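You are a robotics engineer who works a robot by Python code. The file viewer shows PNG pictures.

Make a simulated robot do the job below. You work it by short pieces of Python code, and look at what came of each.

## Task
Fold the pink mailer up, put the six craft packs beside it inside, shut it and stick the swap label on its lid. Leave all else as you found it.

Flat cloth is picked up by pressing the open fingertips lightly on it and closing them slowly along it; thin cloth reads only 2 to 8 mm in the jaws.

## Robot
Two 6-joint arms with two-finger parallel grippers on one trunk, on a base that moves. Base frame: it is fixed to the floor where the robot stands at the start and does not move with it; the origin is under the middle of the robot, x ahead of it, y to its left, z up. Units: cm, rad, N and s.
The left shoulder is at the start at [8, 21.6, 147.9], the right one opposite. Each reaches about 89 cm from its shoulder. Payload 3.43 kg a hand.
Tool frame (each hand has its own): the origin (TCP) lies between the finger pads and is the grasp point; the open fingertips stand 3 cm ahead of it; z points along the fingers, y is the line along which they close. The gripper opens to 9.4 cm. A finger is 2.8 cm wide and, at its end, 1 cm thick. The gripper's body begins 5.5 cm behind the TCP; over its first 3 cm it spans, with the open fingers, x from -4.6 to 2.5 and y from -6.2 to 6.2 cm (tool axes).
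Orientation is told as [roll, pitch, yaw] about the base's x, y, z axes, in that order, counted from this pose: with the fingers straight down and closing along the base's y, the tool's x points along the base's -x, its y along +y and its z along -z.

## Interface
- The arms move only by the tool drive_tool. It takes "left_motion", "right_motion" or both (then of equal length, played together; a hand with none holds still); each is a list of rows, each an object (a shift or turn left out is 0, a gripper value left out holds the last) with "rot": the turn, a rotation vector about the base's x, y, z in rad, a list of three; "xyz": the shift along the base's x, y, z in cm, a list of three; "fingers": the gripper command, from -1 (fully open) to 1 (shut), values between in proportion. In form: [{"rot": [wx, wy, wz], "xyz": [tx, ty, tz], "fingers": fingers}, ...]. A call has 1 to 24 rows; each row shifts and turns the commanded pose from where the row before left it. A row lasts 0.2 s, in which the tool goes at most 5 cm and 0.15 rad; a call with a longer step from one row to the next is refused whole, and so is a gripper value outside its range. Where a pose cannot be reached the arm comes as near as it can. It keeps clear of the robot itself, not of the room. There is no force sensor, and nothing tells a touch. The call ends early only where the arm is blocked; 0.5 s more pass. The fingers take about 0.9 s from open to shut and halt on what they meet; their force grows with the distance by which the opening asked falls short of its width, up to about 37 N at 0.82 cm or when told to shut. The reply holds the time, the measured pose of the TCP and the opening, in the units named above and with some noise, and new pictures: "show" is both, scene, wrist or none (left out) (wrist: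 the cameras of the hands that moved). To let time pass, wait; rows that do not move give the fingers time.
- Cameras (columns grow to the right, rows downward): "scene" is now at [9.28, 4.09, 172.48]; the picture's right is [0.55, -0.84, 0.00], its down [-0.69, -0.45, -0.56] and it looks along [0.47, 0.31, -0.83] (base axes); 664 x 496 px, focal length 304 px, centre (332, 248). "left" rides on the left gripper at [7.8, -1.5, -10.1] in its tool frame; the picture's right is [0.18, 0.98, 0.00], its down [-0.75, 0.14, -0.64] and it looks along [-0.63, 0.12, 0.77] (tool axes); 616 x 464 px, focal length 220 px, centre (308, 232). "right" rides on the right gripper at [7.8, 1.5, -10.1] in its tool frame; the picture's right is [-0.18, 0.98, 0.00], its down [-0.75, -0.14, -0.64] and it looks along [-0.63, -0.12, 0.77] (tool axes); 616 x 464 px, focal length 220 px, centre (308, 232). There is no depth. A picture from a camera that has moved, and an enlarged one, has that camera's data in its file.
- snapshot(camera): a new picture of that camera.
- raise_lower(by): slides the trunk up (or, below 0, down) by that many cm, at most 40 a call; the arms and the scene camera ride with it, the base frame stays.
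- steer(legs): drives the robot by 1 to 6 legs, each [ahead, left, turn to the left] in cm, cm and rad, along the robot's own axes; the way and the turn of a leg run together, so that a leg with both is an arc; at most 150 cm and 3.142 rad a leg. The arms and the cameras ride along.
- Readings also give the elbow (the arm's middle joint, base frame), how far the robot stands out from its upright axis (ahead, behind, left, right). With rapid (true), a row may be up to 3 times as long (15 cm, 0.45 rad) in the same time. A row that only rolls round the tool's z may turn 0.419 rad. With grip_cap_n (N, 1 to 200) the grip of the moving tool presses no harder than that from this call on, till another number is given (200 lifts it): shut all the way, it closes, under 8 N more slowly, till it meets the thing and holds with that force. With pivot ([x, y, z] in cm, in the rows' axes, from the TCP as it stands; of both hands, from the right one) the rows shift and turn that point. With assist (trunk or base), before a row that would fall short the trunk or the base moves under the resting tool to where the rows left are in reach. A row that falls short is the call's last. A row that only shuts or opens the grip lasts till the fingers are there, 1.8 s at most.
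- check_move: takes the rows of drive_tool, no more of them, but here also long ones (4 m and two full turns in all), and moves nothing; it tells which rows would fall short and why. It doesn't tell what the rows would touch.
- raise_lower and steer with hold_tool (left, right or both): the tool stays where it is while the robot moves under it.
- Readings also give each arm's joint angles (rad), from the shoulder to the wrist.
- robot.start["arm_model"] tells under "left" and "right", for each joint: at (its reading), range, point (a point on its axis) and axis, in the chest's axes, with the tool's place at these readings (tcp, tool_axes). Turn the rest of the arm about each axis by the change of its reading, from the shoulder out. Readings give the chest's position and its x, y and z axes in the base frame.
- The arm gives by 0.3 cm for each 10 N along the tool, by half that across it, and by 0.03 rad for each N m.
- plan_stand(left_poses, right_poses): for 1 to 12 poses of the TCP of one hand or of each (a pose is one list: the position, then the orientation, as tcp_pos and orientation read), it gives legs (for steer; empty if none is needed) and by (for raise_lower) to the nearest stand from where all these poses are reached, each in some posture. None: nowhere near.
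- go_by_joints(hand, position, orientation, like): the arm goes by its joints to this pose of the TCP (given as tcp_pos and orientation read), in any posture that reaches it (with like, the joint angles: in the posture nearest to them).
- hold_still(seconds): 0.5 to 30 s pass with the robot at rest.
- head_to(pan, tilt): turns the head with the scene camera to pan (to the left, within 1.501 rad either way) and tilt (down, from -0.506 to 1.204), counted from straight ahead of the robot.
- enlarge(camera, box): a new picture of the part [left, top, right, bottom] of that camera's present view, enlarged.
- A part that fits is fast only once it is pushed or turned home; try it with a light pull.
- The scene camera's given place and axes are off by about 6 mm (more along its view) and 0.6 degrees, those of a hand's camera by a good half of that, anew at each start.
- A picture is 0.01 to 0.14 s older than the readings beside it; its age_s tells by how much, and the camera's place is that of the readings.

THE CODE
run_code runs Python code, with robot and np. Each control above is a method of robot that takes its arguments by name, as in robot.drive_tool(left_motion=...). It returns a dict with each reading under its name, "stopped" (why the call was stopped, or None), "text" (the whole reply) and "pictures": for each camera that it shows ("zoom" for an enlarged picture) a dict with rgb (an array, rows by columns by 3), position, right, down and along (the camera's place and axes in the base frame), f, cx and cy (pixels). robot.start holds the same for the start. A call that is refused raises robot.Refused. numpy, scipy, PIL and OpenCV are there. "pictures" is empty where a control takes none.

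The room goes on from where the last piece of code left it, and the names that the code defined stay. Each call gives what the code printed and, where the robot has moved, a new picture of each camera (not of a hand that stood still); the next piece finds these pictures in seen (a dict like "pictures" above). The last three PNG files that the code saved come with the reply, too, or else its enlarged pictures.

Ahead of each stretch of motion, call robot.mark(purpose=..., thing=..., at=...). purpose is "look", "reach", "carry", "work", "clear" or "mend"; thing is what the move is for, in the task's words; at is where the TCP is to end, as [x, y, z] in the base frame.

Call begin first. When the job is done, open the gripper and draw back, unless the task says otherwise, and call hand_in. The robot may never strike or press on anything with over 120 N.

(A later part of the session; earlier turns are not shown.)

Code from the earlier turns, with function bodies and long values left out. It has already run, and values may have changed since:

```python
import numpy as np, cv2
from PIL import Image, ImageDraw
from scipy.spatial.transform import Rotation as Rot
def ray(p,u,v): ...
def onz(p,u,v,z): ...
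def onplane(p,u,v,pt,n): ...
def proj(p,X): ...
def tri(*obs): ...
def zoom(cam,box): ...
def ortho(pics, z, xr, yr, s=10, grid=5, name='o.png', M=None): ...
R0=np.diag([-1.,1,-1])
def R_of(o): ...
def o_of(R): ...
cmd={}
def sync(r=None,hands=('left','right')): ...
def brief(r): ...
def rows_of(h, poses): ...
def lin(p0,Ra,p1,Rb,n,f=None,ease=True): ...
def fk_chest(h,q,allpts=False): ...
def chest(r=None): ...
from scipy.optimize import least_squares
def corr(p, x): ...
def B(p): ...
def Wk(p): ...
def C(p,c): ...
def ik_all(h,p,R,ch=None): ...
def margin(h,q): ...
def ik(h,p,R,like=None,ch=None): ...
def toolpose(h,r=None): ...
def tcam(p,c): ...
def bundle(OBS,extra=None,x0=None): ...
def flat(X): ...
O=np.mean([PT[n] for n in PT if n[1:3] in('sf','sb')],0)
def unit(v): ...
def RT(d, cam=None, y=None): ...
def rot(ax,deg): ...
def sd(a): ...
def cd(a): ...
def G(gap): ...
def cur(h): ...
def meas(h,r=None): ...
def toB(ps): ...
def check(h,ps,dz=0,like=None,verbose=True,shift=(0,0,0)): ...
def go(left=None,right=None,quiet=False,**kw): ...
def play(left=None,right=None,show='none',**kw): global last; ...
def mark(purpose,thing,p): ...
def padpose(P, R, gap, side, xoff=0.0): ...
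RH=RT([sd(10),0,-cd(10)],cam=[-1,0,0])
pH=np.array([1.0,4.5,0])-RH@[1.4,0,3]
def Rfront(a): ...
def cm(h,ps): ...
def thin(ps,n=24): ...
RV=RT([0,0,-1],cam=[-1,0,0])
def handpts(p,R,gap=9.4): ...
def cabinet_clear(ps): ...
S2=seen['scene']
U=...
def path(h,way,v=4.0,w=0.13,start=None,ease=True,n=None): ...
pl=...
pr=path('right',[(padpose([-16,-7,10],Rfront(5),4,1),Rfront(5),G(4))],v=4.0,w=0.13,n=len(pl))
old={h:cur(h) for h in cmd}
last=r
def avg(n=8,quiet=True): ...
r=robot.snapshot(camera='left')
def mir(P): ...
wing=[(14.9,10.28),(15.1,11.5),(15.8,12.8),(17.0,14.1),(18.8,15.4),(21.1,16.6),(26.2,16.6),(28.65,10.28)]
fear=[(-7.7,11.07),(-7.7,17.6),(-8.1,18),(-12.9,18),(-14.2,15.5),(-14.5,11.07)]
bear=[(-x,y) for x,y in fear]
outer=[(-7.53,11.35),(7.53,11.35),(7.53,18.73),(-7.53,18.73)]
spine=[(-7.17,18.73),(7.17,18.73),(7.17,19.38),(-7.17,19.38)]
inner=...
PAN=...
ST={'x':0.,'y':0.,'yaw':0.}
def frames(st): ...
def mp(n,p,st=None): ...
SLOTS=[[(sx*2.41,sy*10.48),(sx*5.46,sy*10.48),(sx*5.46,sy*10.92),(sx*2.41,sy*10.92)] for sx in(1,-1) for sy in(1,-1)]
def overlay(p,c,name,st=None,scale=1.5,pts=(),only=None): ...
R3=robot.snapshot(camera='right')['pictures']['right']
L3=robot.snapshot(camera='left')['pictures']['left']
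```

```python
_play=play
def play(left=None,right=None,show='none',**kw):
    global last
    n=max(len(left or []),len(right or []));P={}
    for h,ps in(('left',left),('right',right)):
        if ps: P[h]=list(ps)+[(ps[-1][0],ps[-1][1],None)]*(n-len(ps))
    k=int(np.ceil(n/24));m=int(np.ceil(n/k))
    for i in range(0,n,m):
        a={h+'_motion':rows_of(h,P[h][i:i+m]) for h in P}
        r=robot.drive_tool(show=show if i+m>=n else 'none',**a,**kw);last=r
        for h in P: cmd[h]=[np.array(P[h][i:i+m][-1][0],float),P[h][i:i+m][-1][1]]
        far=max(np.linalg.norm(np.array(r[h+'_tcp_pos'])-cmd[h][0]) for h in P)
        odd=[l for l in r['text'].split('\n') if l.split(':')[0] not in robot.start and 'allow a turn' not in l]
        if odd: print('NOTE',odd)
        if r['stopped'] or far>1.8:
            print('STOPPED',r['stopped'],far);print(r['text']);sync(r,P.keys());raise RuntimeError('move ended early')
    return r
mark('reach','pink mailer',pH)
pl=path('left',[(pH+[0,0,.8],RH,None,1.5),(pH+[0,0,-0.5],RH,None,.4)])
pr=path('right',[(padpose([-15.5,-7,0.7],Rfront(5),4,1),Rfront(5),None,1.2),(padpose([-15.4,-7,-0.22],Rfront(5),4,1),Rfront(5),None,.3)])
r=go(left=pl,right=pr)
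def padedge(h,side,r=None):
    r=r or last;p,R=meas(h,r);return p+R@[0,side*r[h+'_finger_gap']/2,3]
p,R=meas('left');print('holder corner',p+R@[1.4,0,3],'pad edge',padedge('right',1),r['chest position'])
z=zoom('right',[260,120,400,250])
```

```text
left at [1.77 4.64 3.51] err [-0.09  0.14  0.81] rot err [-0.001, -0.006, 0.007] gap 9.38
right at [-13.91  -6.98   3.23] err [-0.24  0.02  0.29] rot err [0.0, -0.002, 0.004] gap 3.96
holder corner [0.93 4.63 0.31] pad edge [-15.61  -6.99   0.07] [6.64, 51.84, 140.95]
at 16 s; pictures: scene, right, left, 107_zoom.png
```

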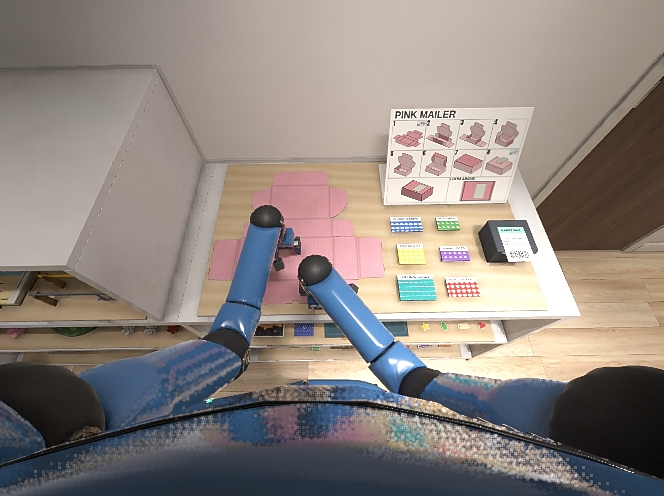

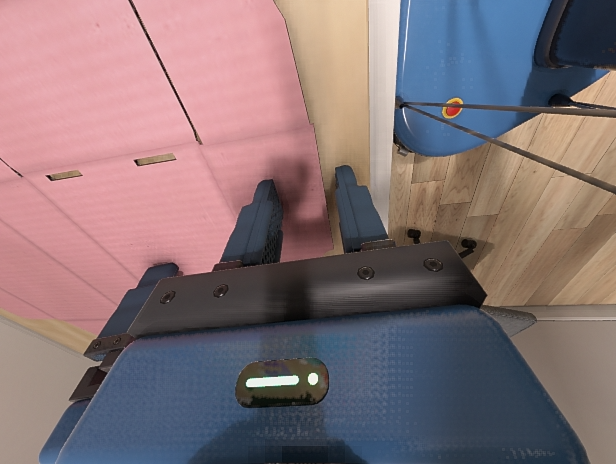

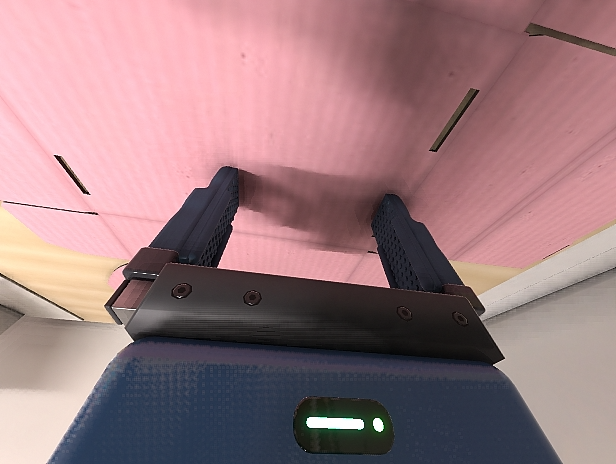

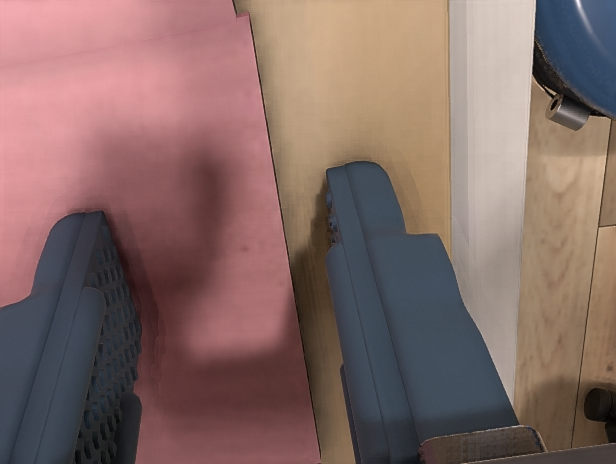

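```python
O[2]+=0.25
p0,Rr=cur('right');e0=p0+Rr@[0,2,3];print('commanded pad edge',e0)
# the measured pad edge stood 1.0 cm from the card's edge
xe=e0[0]+1.05; ztab=e0[2]+0.27
Hx=xe+7.28;Hz=ztab+0.1
def fw(phi,rho,a,y=-7.,f=None,v=None):
    P=np.array([Hx-rho*cd(phi),y,Hz+rho*sd(phi)-0.1*cd(phi)]);w=(padpose(P,Rfront(a),4,1),Rfront(a),f)
    return w+(v,) if v else w
way=[(padpose([e0[0]+0.3,-7,ztab-0.04],Rfront(5),4,1),Rfront(5),None,.4),(padpose([xe+0.3,-7,ztab-0.04],Rfront(5),4,1),Rfront(5),None,.35)]
way+=[fw(ph,6.98-0.004*ph,5+1.1*ph,v=.45) for ph in range(3,31,3)]
pr=path('right',way,w=0.07);check('right',pr);print(cm('right',thin(pr)))
mark('work','pink mailer front wall',pr[-1][0])
r=go(right=pr);print(padedge('right',1))
z=zoom('right',[200,60,420,260])
```

```text
commanded pad edge [-15.4   -7.    -0.47]
right rows 15 margin (np.float64(0.42), 'row', 1, 'joint', 6) max joint step 0.06 wrist dist 54.4 end q [-0.9  -0.11  0.    1.78 -0.52 -1.25 -0.64]
every row is in reach
right at [-13.42  -6.95   6.94] err [-0.14  0.05  0.1 ] rot err [-0.003, -0.005, 0.002] gap 3.96
[-13.12  -6.96   3.36]
at 21 s; pictures: scene, right, 111_zoom.png
```

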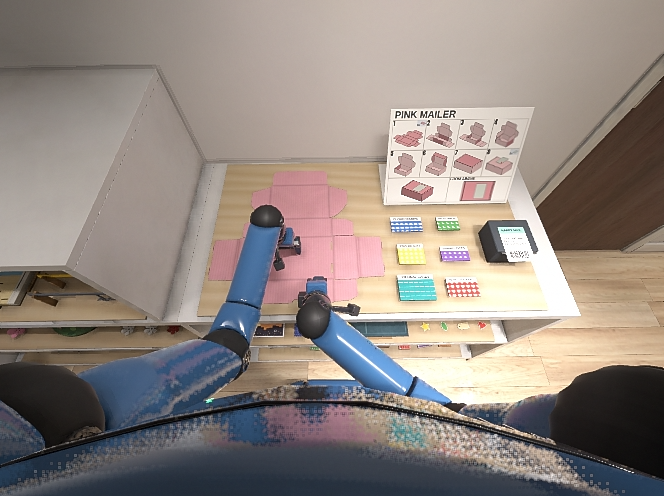

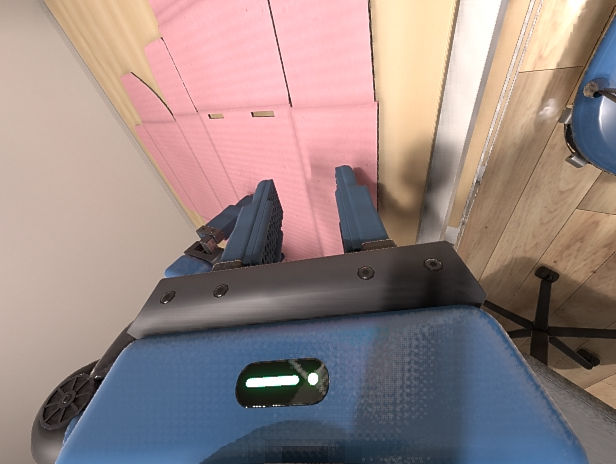

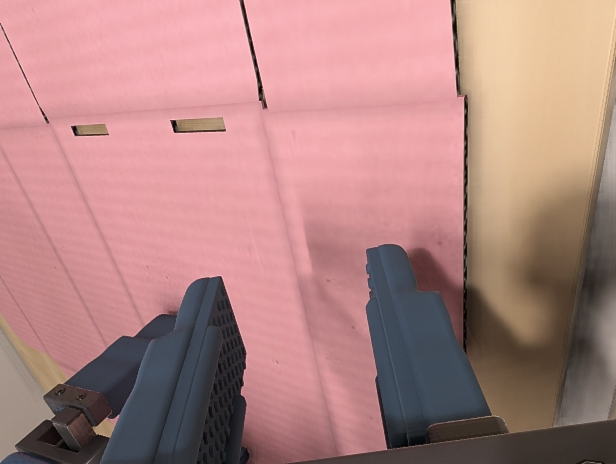

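```python
ST['z']=-0.2
overlay(z,'r','a.png',scale=2)
zl=robot.snapshot(camera='left')['pictures']['left'];overlay(zl,'l','b.png',scale=1.5)
print(meas('left'),last['chest position'])
```

```text
(array([1.81, 4.61, 3.26]), array([[-0.98, -0.01,  0.18],
       [-0.01,  1.  ,  0.  ],
       [-0.18, -0.  , -0.98]])) [6.69, 51.85, 140.92]
at 21 s; pictures: a.png, b.png
```

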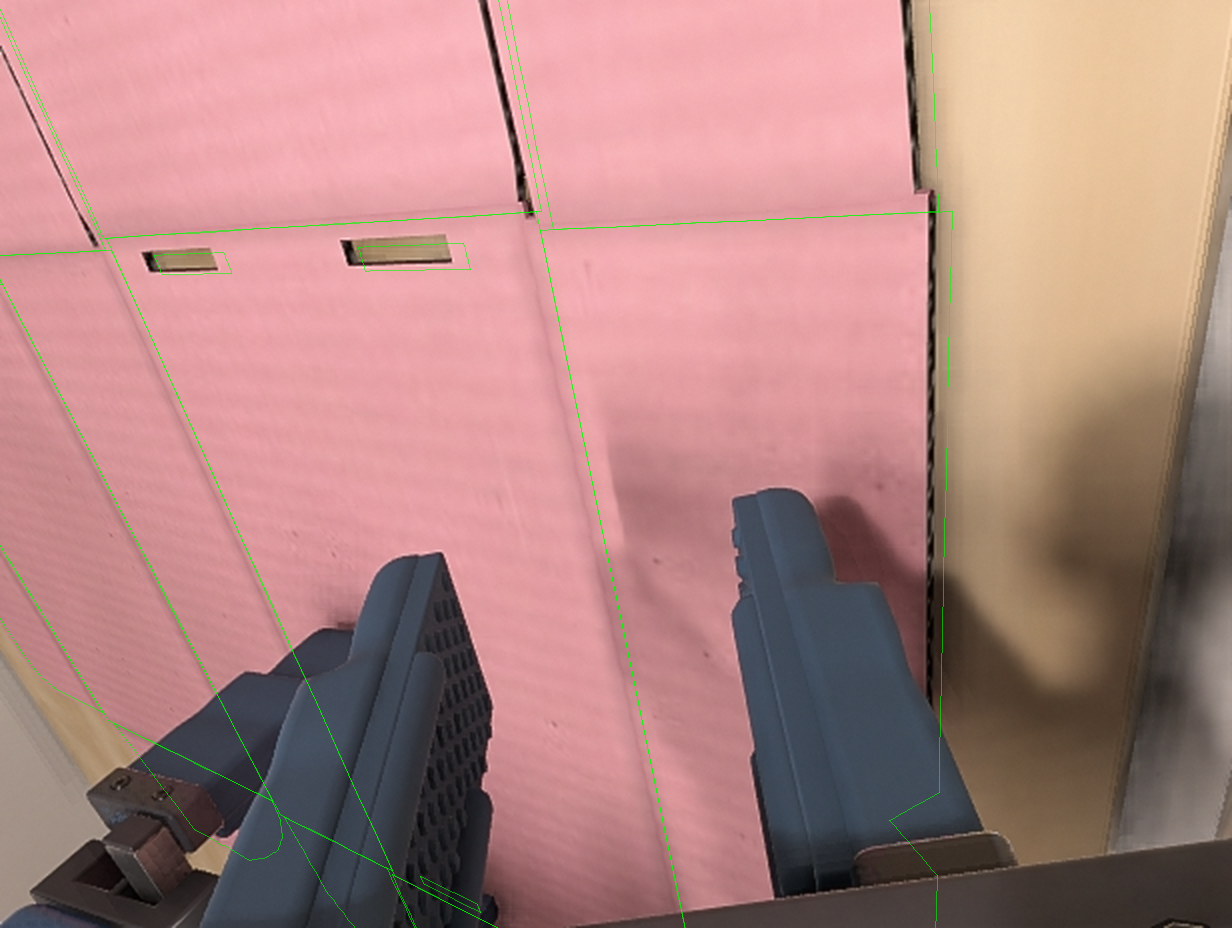

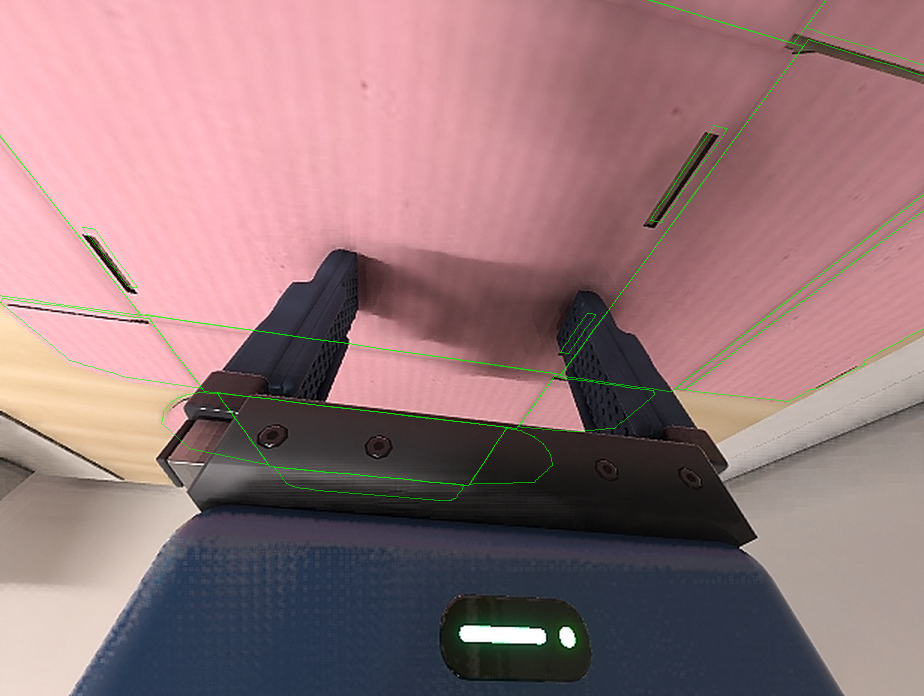

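```python
ST['x']=0.2
mark('mend','pink mailer front wall',padpose([-14.3,-7,-0.3],Rfront(1.5),9.4,1))
Ra=Rfront(1.5)
pr=path('right',[(padpose([-15.0,-7,1.0],Ra,9.4,1),Ra,-1.0,2.0),(padpose([-14.75,-7,-0.36],Ra,9.4,1),Ra,None,.45)],w=0.11)
print(cm('right',pr));r=go(right=pr);print(padedge('right',1))
z1=zoom('right',[330,120,450,240])
pr=path('right',[(padpose([-14.0,-7,-0.36],Ra,9.4,1),Ra,None,.3)])
r=go(right=pr);print(padedge('right',1),meas('left')[0])
z2=zoom('right',[330,120,450,240])
```

```text
every row is in reach
right at [-10.15  -7.02   2.91] err [-0.02 -0.02  0.15] rot err [-0.003, 0.0, 0.004] gap 9.4
[-14.77  -7.04  -0.21]
right at [-9.88 -7.08  2.94] err [-0.5  -0.08  0.18] rot err [-0.001, -0.003, 0.009] gap 9.4
[-14.49  -7.13  -0.2 ] [1.8  4.61 3.28]
at 24 s; pictures: scene, right, 116_zoom.png, 118_zoom.png
```

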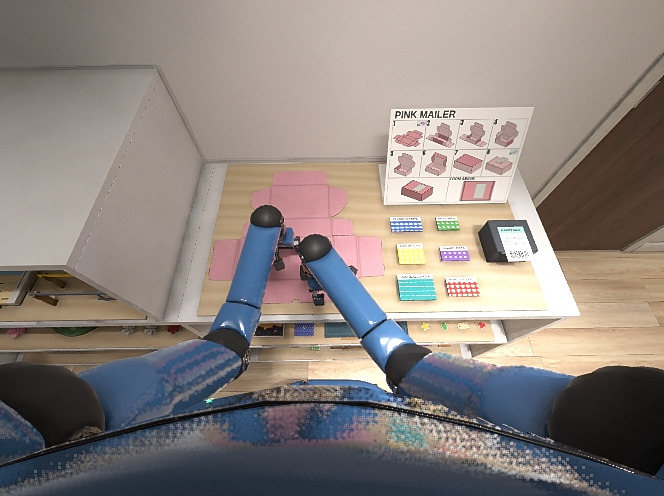

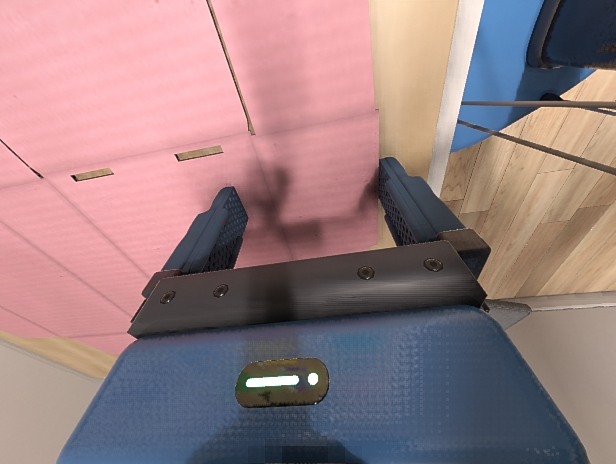

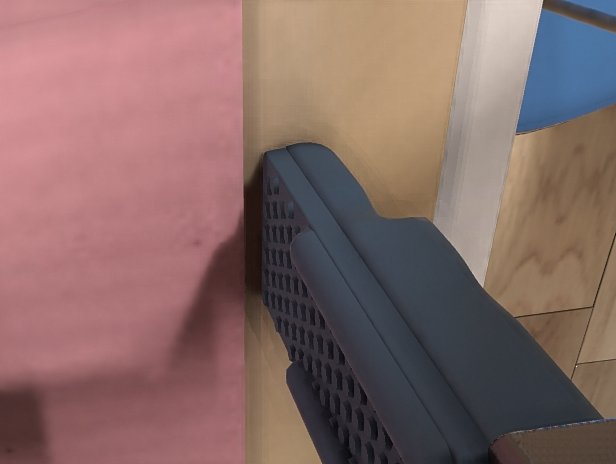

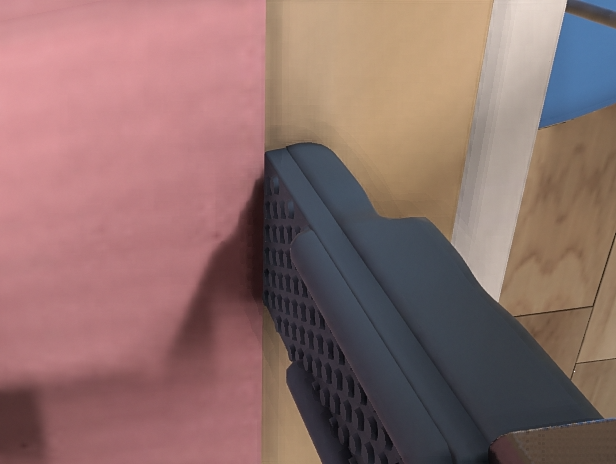

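```python
mark('work','pink mailer front wall',padpose([-13.8,-7,1],Ra,9.4,1))
pr=path('right',[(padpose([-13.95,-7,-0.15],Ra,9.4,1),Ra,None,.3),(padpose([-13.92,-7,0.35],Rfront(3),9.4,1),Rfront(3),None,.3)])
r=go(right=pr);print(padedge('right',1),meas('left')[0],r['chest position'])
z1=zoom('right',[330,90,450,240])
```

```text
right at [-9.6  -7.24  3.6 ] err [-0.22 -0.24  0.01] rot err [-0.005, 0.01, 0.011] gap 9.4
[-14.17  -7.31   0.4 ] [1.97 4.6  3.07] [6.75, 51.96, 140.84]
at 25 s; pictures: scene, right, 121_zoom.png
```

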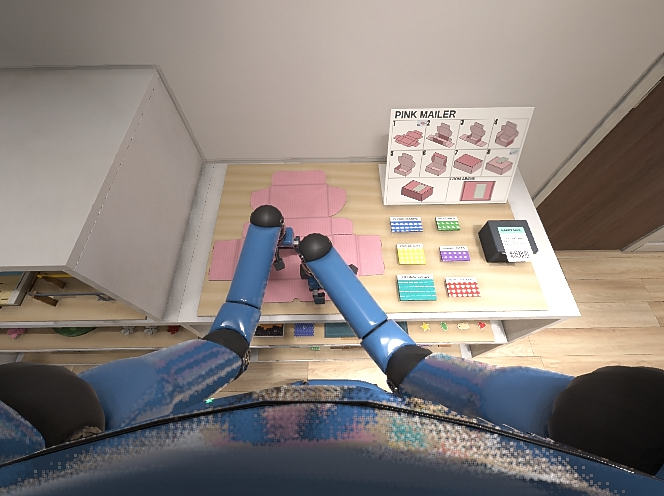

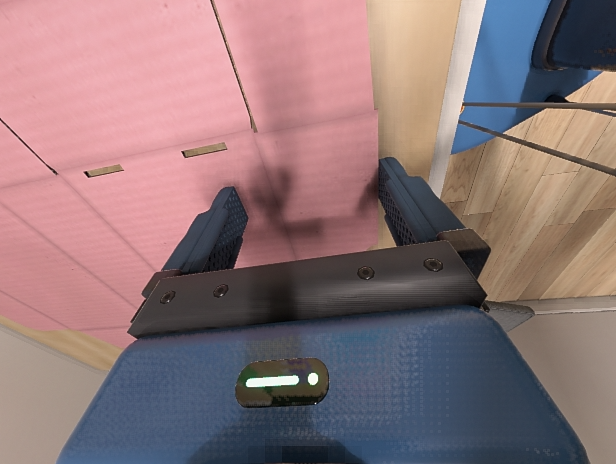

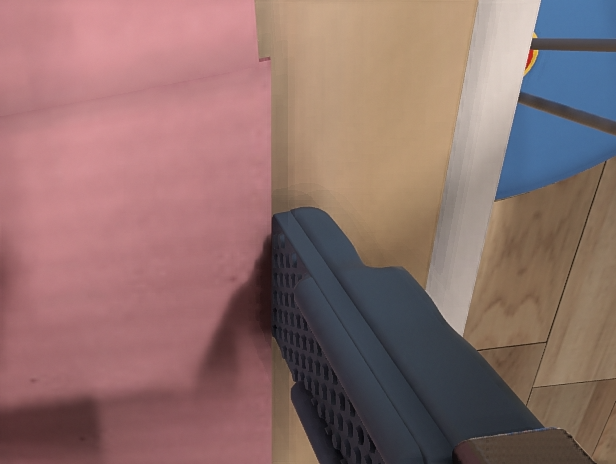

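```python
Hx=-6.91;Hz=-0.1
def fw(phi,rho,a,y=-7.,f=None,v=None):
    P=np.array([Hx-rho*cd(phi),y,Hz+rho*sd(phi)-0.1*cd(phi)]);w=(padpose(P,Rfront(a),9.4,1),Rfront(a),f)
    return w+(v,) if v else w
way=[fw(ph,np.interp(ph,[4.5,25,36],[7.0,6.65,6.25]),np.interp(ph,[4.5,12,30,36],[3,8,33,36]),v=1.0) for ph in range(8,37,4)]
pr=path('right',way,w=0.09,ease=False);check('right',pr);print(cm('right',thin(pr)))
r=go(right=pr);print(padedge('right',1),meas('left')[0])
z=zoom('right',[230,60,450,260])
```

```text
right rows 7 margin (np.float64(0.41), 'row', 0, 'joint', 6) max joint step 0.07 wrist dist 54.7 end q [-0.81 -0.04  0.    1.78 -0.45 -1.3  -0.76]
every row is in reach
right at [-10.01  -7.09   8.77] err [-0.08 -0.09  0.09] rot err [0.001, 0.001, 0.005] gap 9.4
[-12.06  -7.1    3.58] [2.01 4.58 3.07]
at 27 s; pictures: scene, right, 125_zoom.png
```

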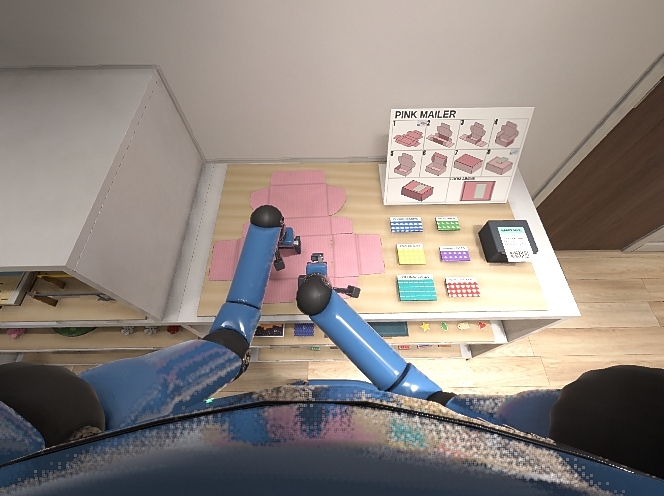

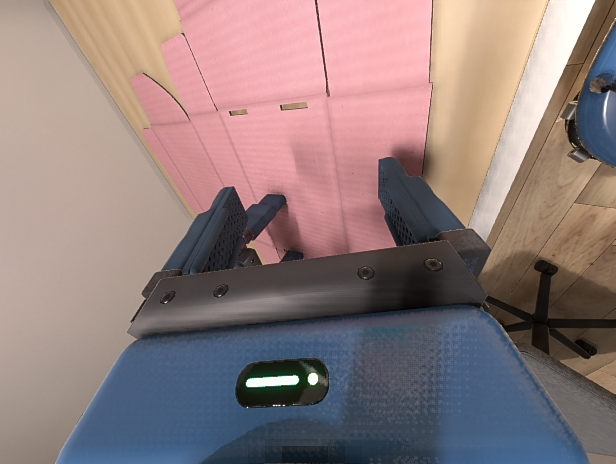

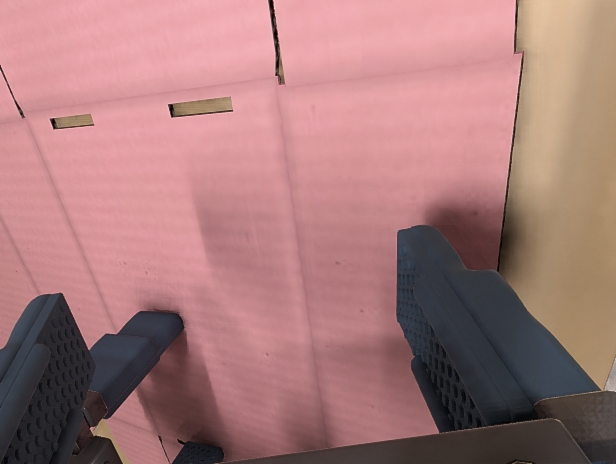

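```python
def fit(obs,keys,st=None,prior=None):
    # obs: (pic,cam,panel,flat xy(z),u,v)
    st=dict(st or ST);Q={}
    for o in obs: Q.setdefault(id(o[0]),C(o[0],o[1]))
    def res(x):
        s={**st,**dict(zip(keys,x))};out=[]
        for p,c,n,xy,u,v in obs:
            q=Q[id(p)];X=B(mp(n,xy,s));out+=list((proj(q,X)-[u,v])*np.linalg.norm(X-q['position'])/q['f'])
        out+=[(s[k]-st.get(k,0))*(prior or {}).get(k,1e-3) for k in keys]
        return np.array(out)
    s=least_squares(res,[st.get(k,0) for k in keys]);st.update({k:round(float(v),2) for k,v in zip(keys,s.x)})
    print({k:st[k] for k in keys},'res cm',np.round(s.fun[:2*len(obs)],2).tolist());return st
st=fit([(z,'r','base',(-5.46,-10.92),231,96),(z,'r','base',(-5.46,-10.48),233,111),(z,'r','base',(-2.41,-10.92),168,104),(z,'r','base',(-2.41,-10.48),170,117),
(z,'r','base',(2.41,-10.92),91,114),(z,'r','base',(5.46,-10.48),53,129),(z,'r','front',(-14.68,-11.07),521,51)],['x','y','z','yaw','front'])
R4=seen['right'];overlay(R4,'r','a.png',st,scale=2)
zs=zoom('scene',[280,230,400,320]);overlay(zs,'s','b.png',st)
```

```text
{'x': 0.57, 'y': -0.08, 'z': -0.18, 'yaw': 1.86, 'front': -1.53} res cm [-0.04, 0.02, -0.02, -0.03, 0.01, 0.01, 0.06, -0.01, -0.05, -0.0, 0.03, 0.01, 0.01, 0.01]
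at 27 s; pictures: a.png, b.png
```

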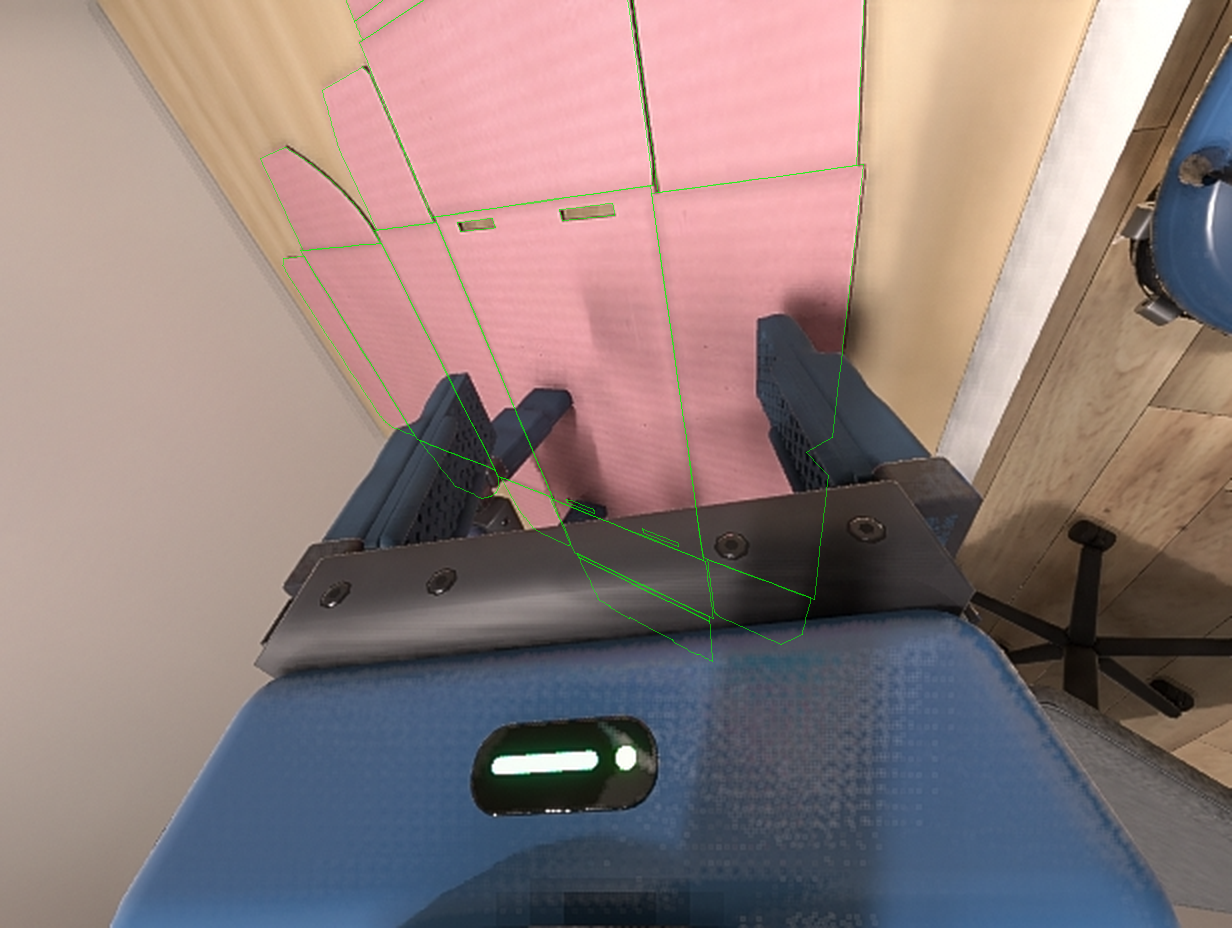

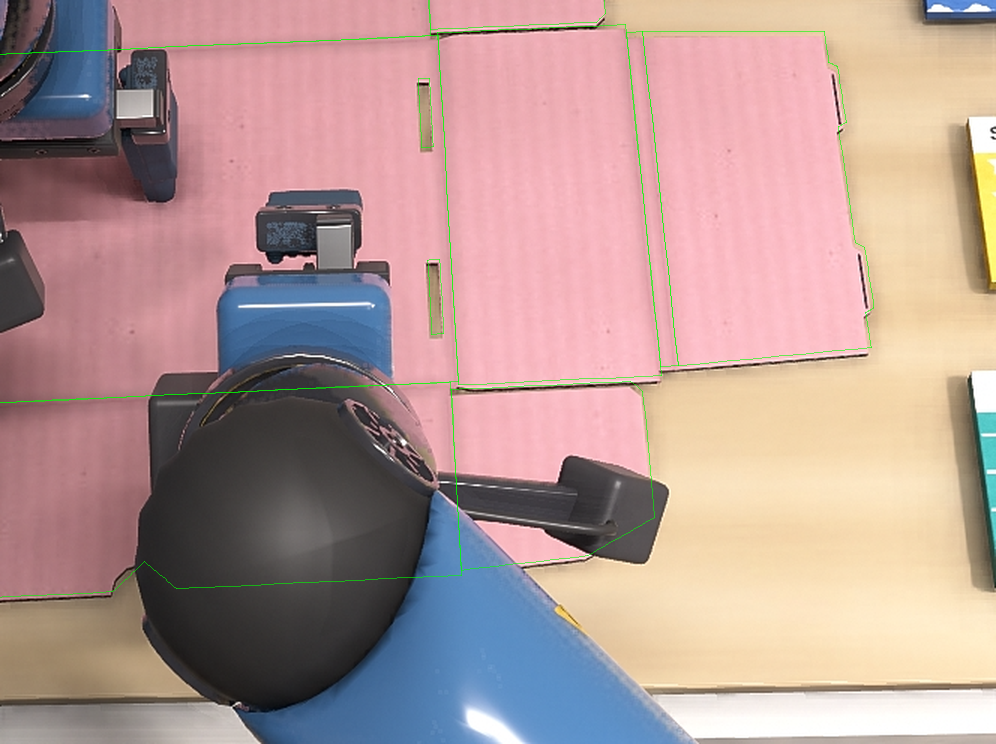

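```python
ST.update(st);ST['front']=0
import os;print(sorted(os.listdir('.'))[-30:])
full={**z1,'f':219.6,'cx':308.,'cy':232.}
s2=fit([(full,'r','base',(-5.46,-10.92),225,142.5),(full,'r','base',(-5.46,-10.48),227,149),(full,'r','base',(-2.41,-10.92),182,152),(full,'r','base',(-2.41,-10.48),184,157.5),
(full,'r','base',(2.41,-10.92),121,164),(full,'r','base',(5.46,-10.48),86,177.5),(z1,'r','front',(-14.68,-11.07),270,59)],['x','y','z','yaw','front'])
```

```text
['.link', '.mark', '.new', '.shown', 'a.png', 'b.png', 'c.png', 'now.json', 'pics', 'plan.png', 'printed.txt']
{'x': 0.29, 'y': -0.17, 'z': -0.11, 'yaw': 0.94, 'front': 1.1} res cm [-0.02, 0.0, 0.06, 0.04, -0.05, -0.05, 0.09, 0.03, -0.22, 0.01, 0.14, -0.03, -0.0, 0.0]
at 27 s; pictures: none, as the robot has not moved
```

```python
q=C(R4,'r')
print('board top edge',[Wk(onz(q,*uv,O[2]-0.4)) for uv in[(549,2),(497,142),(469,225)]])
for zz in(-1.0,-1.5,-2):print('white edge',zz,[Wk(onz(q,*uv,O[2]+zz)) for uv in[(595,2),(530,135),(488,236)]])
q=C(zs,'s')
print('board top edge',[Wk(onz(q,*uv,O[2]-0.4)) for uv in[(10,468),(650,456)]])
q=C(U['lm'],'l')
for uv in[(484,52),(492,54),(200,10),(535,262)]:print(uv,Wk(onz(q,*uv,O[2]-0.4)))
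q2=C(S2,'s');zz=zoom('scene',[180,285,260,345])
```

```text
board top edge [array([-17.75, -14.05,  -0.4 ]), array([-17.67,  -8.32,  -0.4 ]), array([-17.75,  -2.12,  -0.4 ])]
white edge -1.0 [array([-19.21, -13.72,  -1.  ]), array([-19.01,  -8.53,  -1.  ]), array([-19.14,  -1.01,  -1.  ])]
white edge -1.5 [array([-19.26, -13.69,  -1.5 ]), array([-19.06,  -8.36,  -1.5 ]), array([-19.2 ,  -0.61,  -1.5 ])]
white edge -2 [array([-19.32, -13.67,  -2.  ]), array([-19.11,  -8.19,  -2.  ]), array([-19.25,  -0.22,  -2.  ])]
board top edge [array([-17.99,   3.71,  -0.4 ]), array([-17.94, -29.07,  -0.4 ])]
(484, 52) [-18.01  27.85  -0.4 ]
(492, 54) [-17.97  28.19  -0.4 ]
(200, 10) [-17.98  15.68  -0.4 ]
(535, 262) [-5.6  27.49 -0.4 ]
at 27 s; pictures: 128_zoom.png
```

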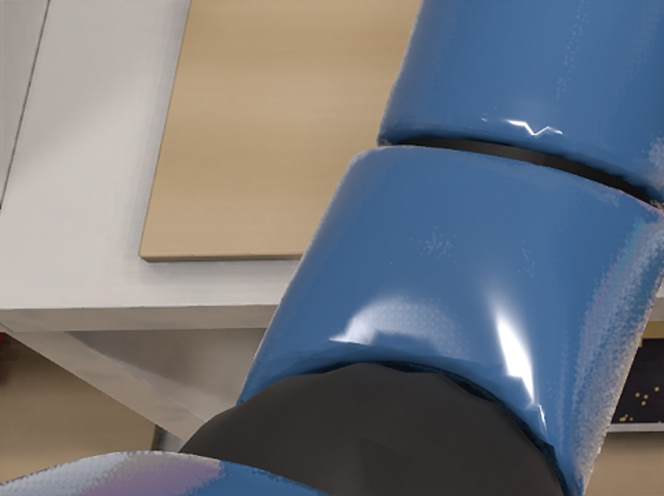

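```python
p0,Rl=cur('left');Rz=rot([0,0,1],-1.86)
p1=Rz@(p0-[0.57,-0.08,0])+[-6.1,-1.5,0]+[0,0,0.45]
pl=path('left',[(p0+[0,0,.45],Rl,None,.5),(p1,Rz@Rl,None,1.2),(p1+[0,0,-.3],Rz@Rl,None,.4)])
Rb=Rfront(15)
pr=path('right',[(padpose([-22.3,-9,2.5],Rb,9.4,1),Rb,None)],v=2.0,n=len(pl)-2)
check('left',pl);check('right',pr);print(cm('left',pl),cm('right',pr))
Hx,Hz=-13.5,-0.1
def fw(phi,rho,a,y=-9.,f=None,v=None):
    P=np.array([Hx-rho*cd(phi),y,Hz+rho*sd(phi)]);w=(padpose(P,Rfront(a),9.4,1),Rfront(a),f)
    return w+(v,) if v else w
test=pr+path('right',[(padpose([-21.8,-9,-2],Rb,9.4,1),Rb,None),fw(-10,6.9,20),fw(10,6.4,28),fw(35,5.8,33),fw(70,5.5,25),fw(120,5.5,20)],start=pr[-1][:2])
check('right',test);print(cm('right',thin(test)))
```

```text
left rows 9 margin (np.float64(0.52), 'row', 7, 'joint', 6) max joint step 0.04 wrist dist 57.5 end q [-0.21  0.06  0.    1.59 -0.03 -1.48  0.2 ]
right rows 7 margin (np.float64(0.41), 'row', 6, 'joint', 6) max joint step 0.05 wrist dist 48.3 end q [-0.81 -0.11  0.    1.89 -0.18 -1.6  -0.81]
every row is in reach every row is in reach
right rows 14 margin (np.float64(0.41), 'row', 6, 'joint', 6) max joint step 0.14 wrist dist 50.0 end q [-0.63  0.1   0.    1.72 -0.2  -1.53 -0.98]
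every row is in reach
at 27 s; pictures: scene
```

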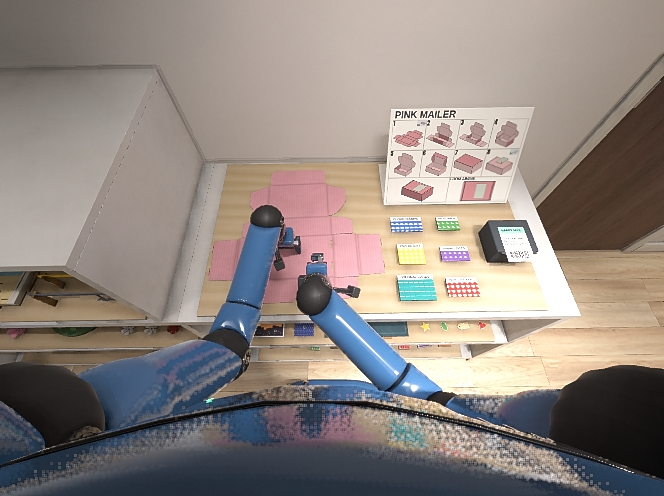

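```python
mark('work','pink mailer',pl[-1][0])
r=go(left=pl,right=pr,show='wrist')
R5=r['pictures']['right'];L5=r['pictures']['left']
ST.update(x=-6.1,y=-1.5,yaw=0)
overlay(R5,'r','a.png');overlay(L5,'l','b.png')
```

```text
left at [-4.49  3.12  3.39] err [0.17 0.09 0.79] rot err [-0.0, -0.01, 0.006] gap 9.39
right at [-18.51  -9.05   6.57] err [ 0.03 -0.05 -0.04] rot err [-0.003, -0.004, 0.005] gap 9.4
at 30 s; pictures: scene, right, left, a.png, b.png
```

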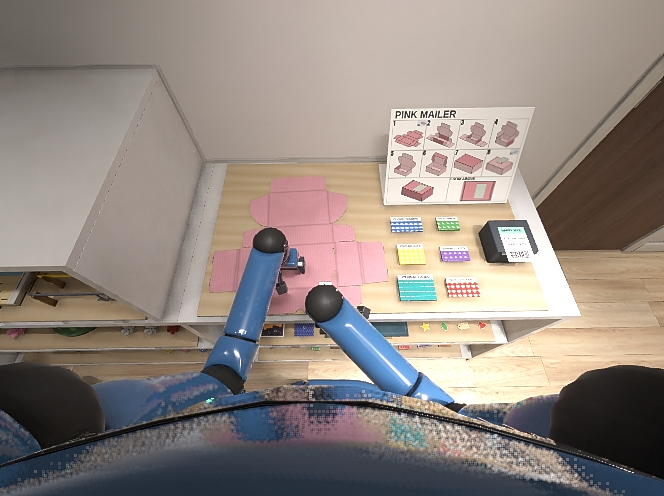

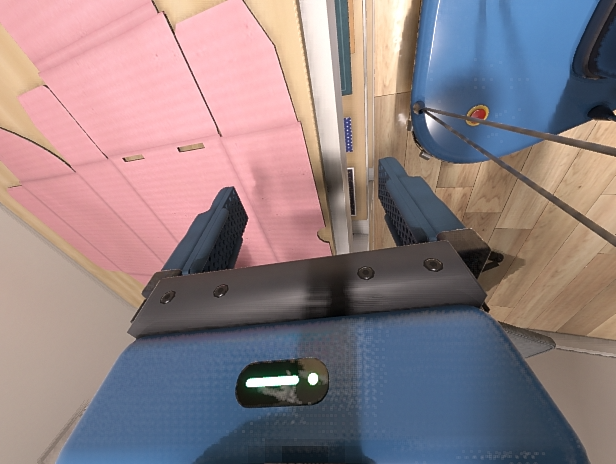

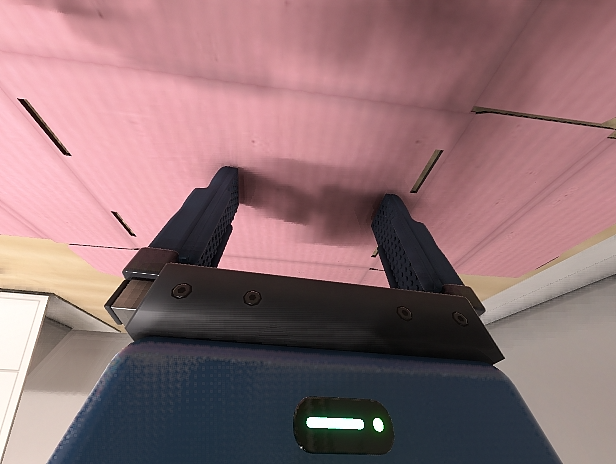

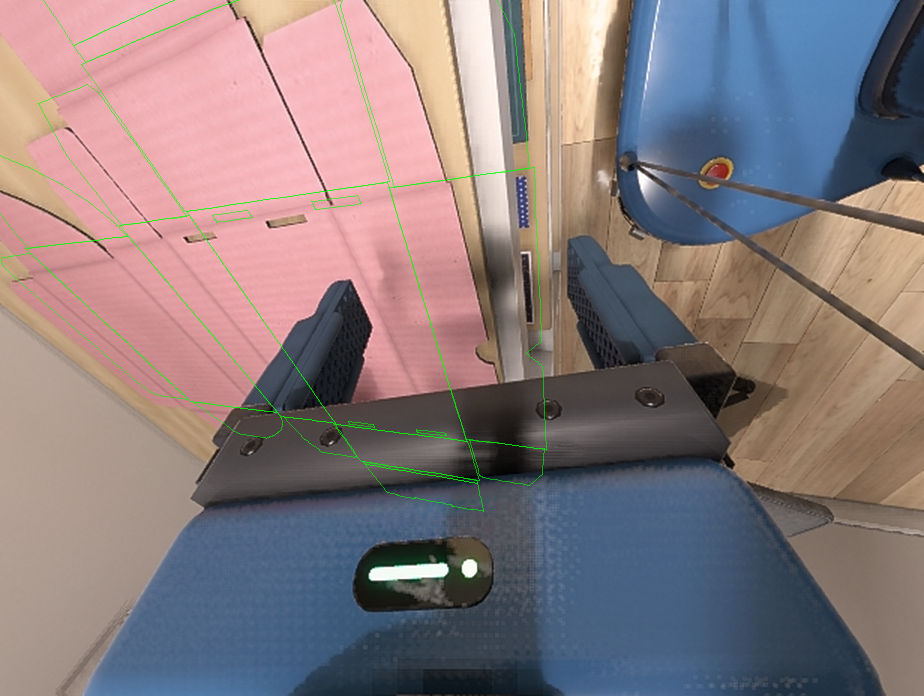

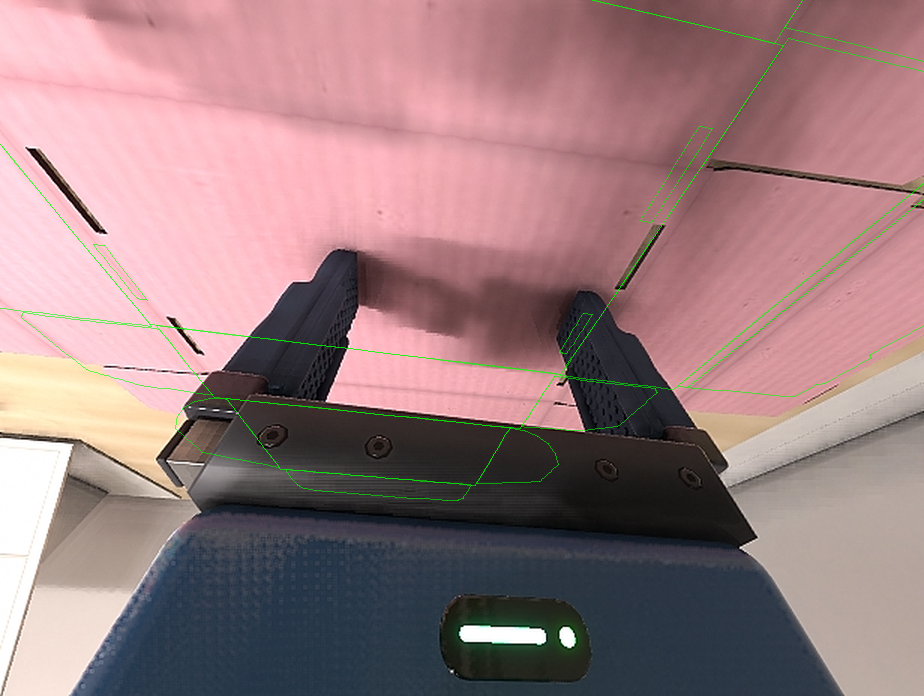

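```python
ST=fit([(R5,'r','base',(-5.46,-10.92),201,142.5),(R5,'r','base',(-5.46,-10.48),204,148),(R5,'r','base',(-2.41,-10.92),177,146.5),(R5,'r','base',(-2.41,-10.48),180,152),
(R5,'r','base',(2.41,-10.92),140,153.5),(R5,'r','base',(5.46,-10.48),126,162),(R5,'r','front',(-14.68,-11.07),301,122),(R5,'r','front',(-14.68,-1.12),324,229),
(L5,'l','base',(-5.46,10.92),443,150),(L5,'l','base',(-2.41,10.48),411,192),(L5,'l','base',(-5.46,-10.92),17,99),(L5,'l','base',(-2.41,-10.48),71,155),(L5,'l','base',(2.41,-10.92),111,211)],['x','y','z','yaw'])
print(meas('left'),cur('left'))
```

```text
{'x': -2.61, 'y': -0.71, 'z': -0.1, 'yaw': 2.56} res cm [0.07, 0.01, 0.04, -0.04, -0.11, 0.1, -0.13, 0.01, 0.05, 0.06, -0.33, -0.04, -0.11, 0.01, 0.06, -0.1, 0.1, 0.0, -0.01, -0.01, 0.08, -0.22, 0.1, -0.08, 0.0, -0.05]
(array([-4.49,  3.12,  3.39]), array([[-0.98,  0.03,  0.18],
       [ 0.03,  1.  , -0.  ],
       [-0.18, -0.  , -0.98]])) (array([-4.66,  3.04,  2.6 ]), array([[-0.98,  0.03,  0.17],
       [ 0.03,  1.  , -0.01],
       [-0.17,  0.  , -0.98]]))
at 30 s; pictures: none, as the robot has not moved
```

```python
p0,Rl=cur('left');Rl=rot([0,0,1],2.5)@RH
c0=mp('base',(5.8,4.3));pA=np.array([c0[0],c0[1],0])-Rl@[1.4,0,3]
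pB=pA+[-7.6,-0.8,0]
pl=path('left',[(p0+[0.3,0,1.5],cur('left')[1],None,1.0),(pA+[0,0,.9],Rl,None,3),(pA+[0,0,-.5],Rl,None,.7),(pB+[0,0,-.5],Rl,None,1.3),(pB+[0,0,-.65],Rl,None,.4)])
print(cm('left',pl));mark('work','pink mailer',pl[-1][0])
r=go(left=pl,show='wrist')
L5=r['pictures']['left'];R5=robot.snapshot(camera='right')['pictures']['right']
ST.update(x=-6.2,y=-1.1)
overlay(R5,'r','a.png');overlay(L5,'l','b.png')
```

```text
every row is in reach
left at [-3.55  3.14  3.28] err [0.2  0.05 0.73] rot err [-0.0, -0.016, 0.002] gap 9.38
at 33 s; pictures: scene, left, a.png, b.png
```

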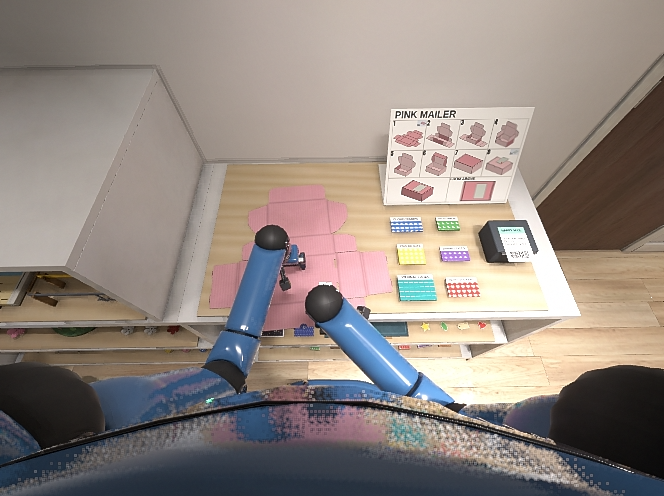

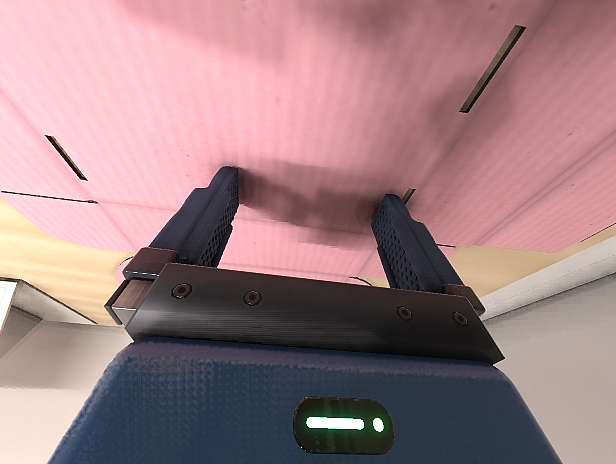

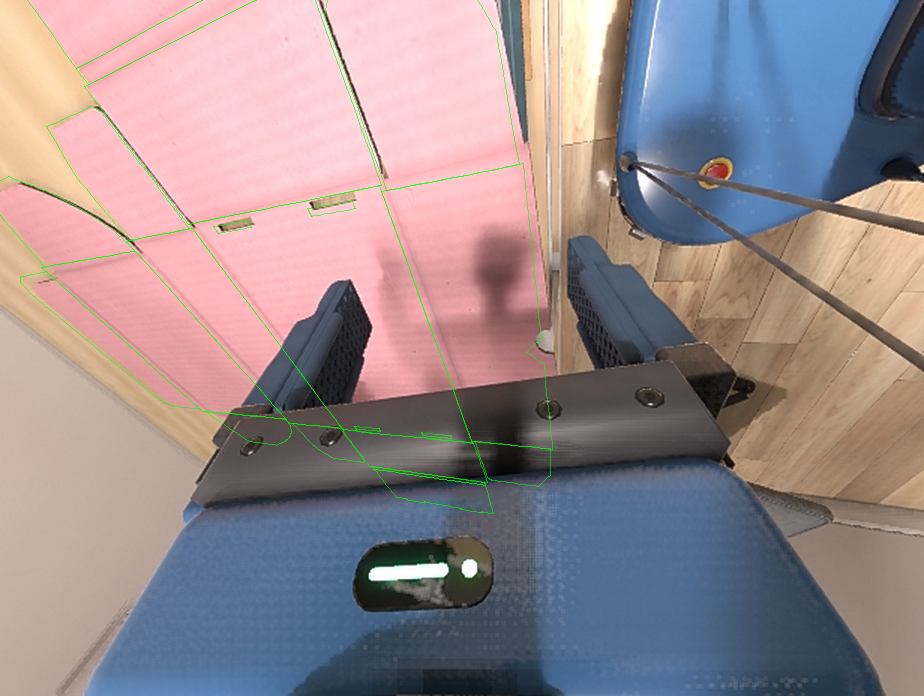

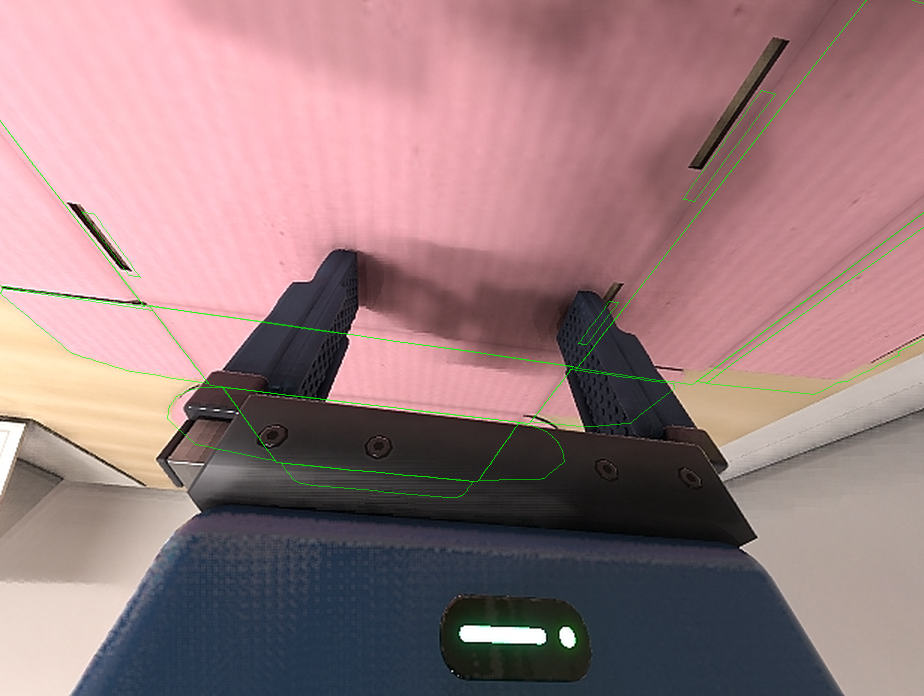

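```python
ST=fit([(R5,'r','base',(-5.46,-10.92),353/1.5,192/1.5),(R5,'r','base',(-2.41,-10.48),314/1.5,210/1.5),(R5,'r','base',(2.41,-10.92),248/1.5,217/1.5),(R5,'r','base',(5.46,-10.48),222/1.5,231/1.5),(R5,'r','front',(-14.68,-11.07),527/1.5,141/1.5),(R5,'r','front',(-14.68,-1.12),549/1.5,329/1.5),
(L5,'l','base',(-5.46,10.92),526,27),(L5,'l','base',(-2.41,10.48),458,112),(L5,'l','base',(2.41,-10.92),45,136),(L5,'l','base',(5.46,-10.48),87,180),(L5,'l','base',(2.41,10.92),416,189)],['x','y','z','yaw'])
# box frame helpers: touch heights have z=0 on the floor panel's top
def bf(p,st=None):
    st=st or ST;return rot([0,0,1],st['yaw'])@np.array(p,float)+[st['x'],st['y'],0]
def bR(R,st=None): return rot([0,0,1],(st or ST)['yaw'])@R
def tobox(p,st=None):
    st=st or ST;return rot([0,0,1],-st['yaw'])@(np.array(p,float)-[st['x'],st['y'],0])
def BW(p,R,f=None,v=None):
    w=(bf(p),bR(R),f);return w+(v,) if v else w
print('pad now',tobox(padedge('right',1)),'holder',tobox(meas('left')[0]))
def fw(phi,rho,a,y=-7.5,f=None,v=None):
    P=np.array([-7.4-rho*cd(phi),y,-0.1+rho*sd(phi)]);return BW(padpose(P,Rfront(a),9.4,1),Rfront(a),f,v)
def fpad(x,z,a,y=-7.5,f=None,v=None): return BW(padpose([x,y,z],Rfront(a),9.4,1),Rfront(a),f,v)
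way=[fpad(-15.6,-1.2,22,v=1.5),fpad(-14.6,-1.6,28,v=1.),fpad(-13.7,-0.9,32,v=1.),fw(5,5.9,34,v=1.2),fw(20,5.6,34,v=1.2),fw(40,5.5,32,v=1.2),fw(55,5.5,28,v=1.2),fw(70,5.5,22,v=1.2),fw(85,5.5,17,v=1.2),fw(100,5.5,15,v=1.2),fw(110,5.5,15,v=1.)]
pr=path('right',way,w=.1);check('right',pr);print(cm('right',thin(pr)))
print([np.round(p+R@[0,4.7,3],1).tolist() for p,R,f in pr[:10]])
```

```text
{'x': -6.81, 'y': -1.47, 'z': -0.14, 'yaw': 4.28} res cm [-0.02, -0.15, -0.1, -0.11, 0.03, -0.13, -0.15, -0.08, 0.06, 0.06, 0.08, -0.04, 0.1, 0.1, 0.18, -0.02, 0.06, -0.1, 0.12, 0.02, 0.01, 0.09]
pad now [-16.01  -6.45   2.44] holder [3.59 4.35 3.28]
right rows 17 margin (np.float64(0.39), 'row', 14, 'joint', 6) max joint step 0.1 wrist dist 50.2 end q [-0.61  0.12  0.    1.72 -0.13 -1.6  -1.08]
every row is in reach
[[-22.2, -9.2, 1.7], [-22.0, -9.7, 0.2], [-21.7, -10.1, -1.2], [-20.8, -10.0, -1.6], [-20.0, -10.0, -1.0], [-19.6, -9.9, 0.0], [-19.2, -9.9, 1.1], [-18.7, -9.9, 2.1], [-18.1, -9.8, 3.0], [-17.4, -9.8, 3.8]]
at 33 s; pictures: scene
```

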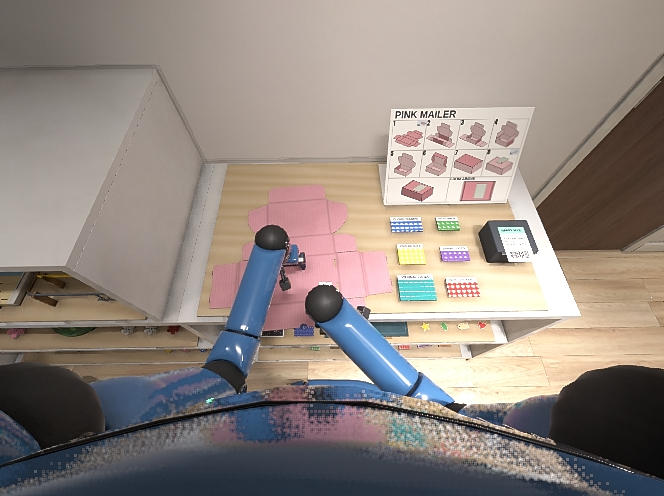

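```python
mark('work','pink mailer front wall',pr[-1][0])
r=go(right=pr,show='wrist');Ra_=r['pictures']['right']
Rp=Rfront(3)
pr=path('right',[BW([-7.5,-7.5,5.0],Rp,None,1.5)],w=.1);print(cm('right',pr))
r=go(right=pr,show='wrist');Rb_=r['pictures']['right']
ST['front']=110;overlay(Ra_,'r','a.png');ST['front']=90;overlay(Rb_,'r','b.png')
```

```text
right at [-8.22 -9.26  9.12] err [-0.22 -0.18 -0.06] rot err [-0.002, 0.004, 0.006] gap 9.4
every row is in reach
right at [-13.88  -9.67   4.99] err [-0.15 -0.16 -0.01] rot err [0.0, -0.005, 0.009] gap 9.4
at 38 s; pictures: scene, right, a.png, b.png
```

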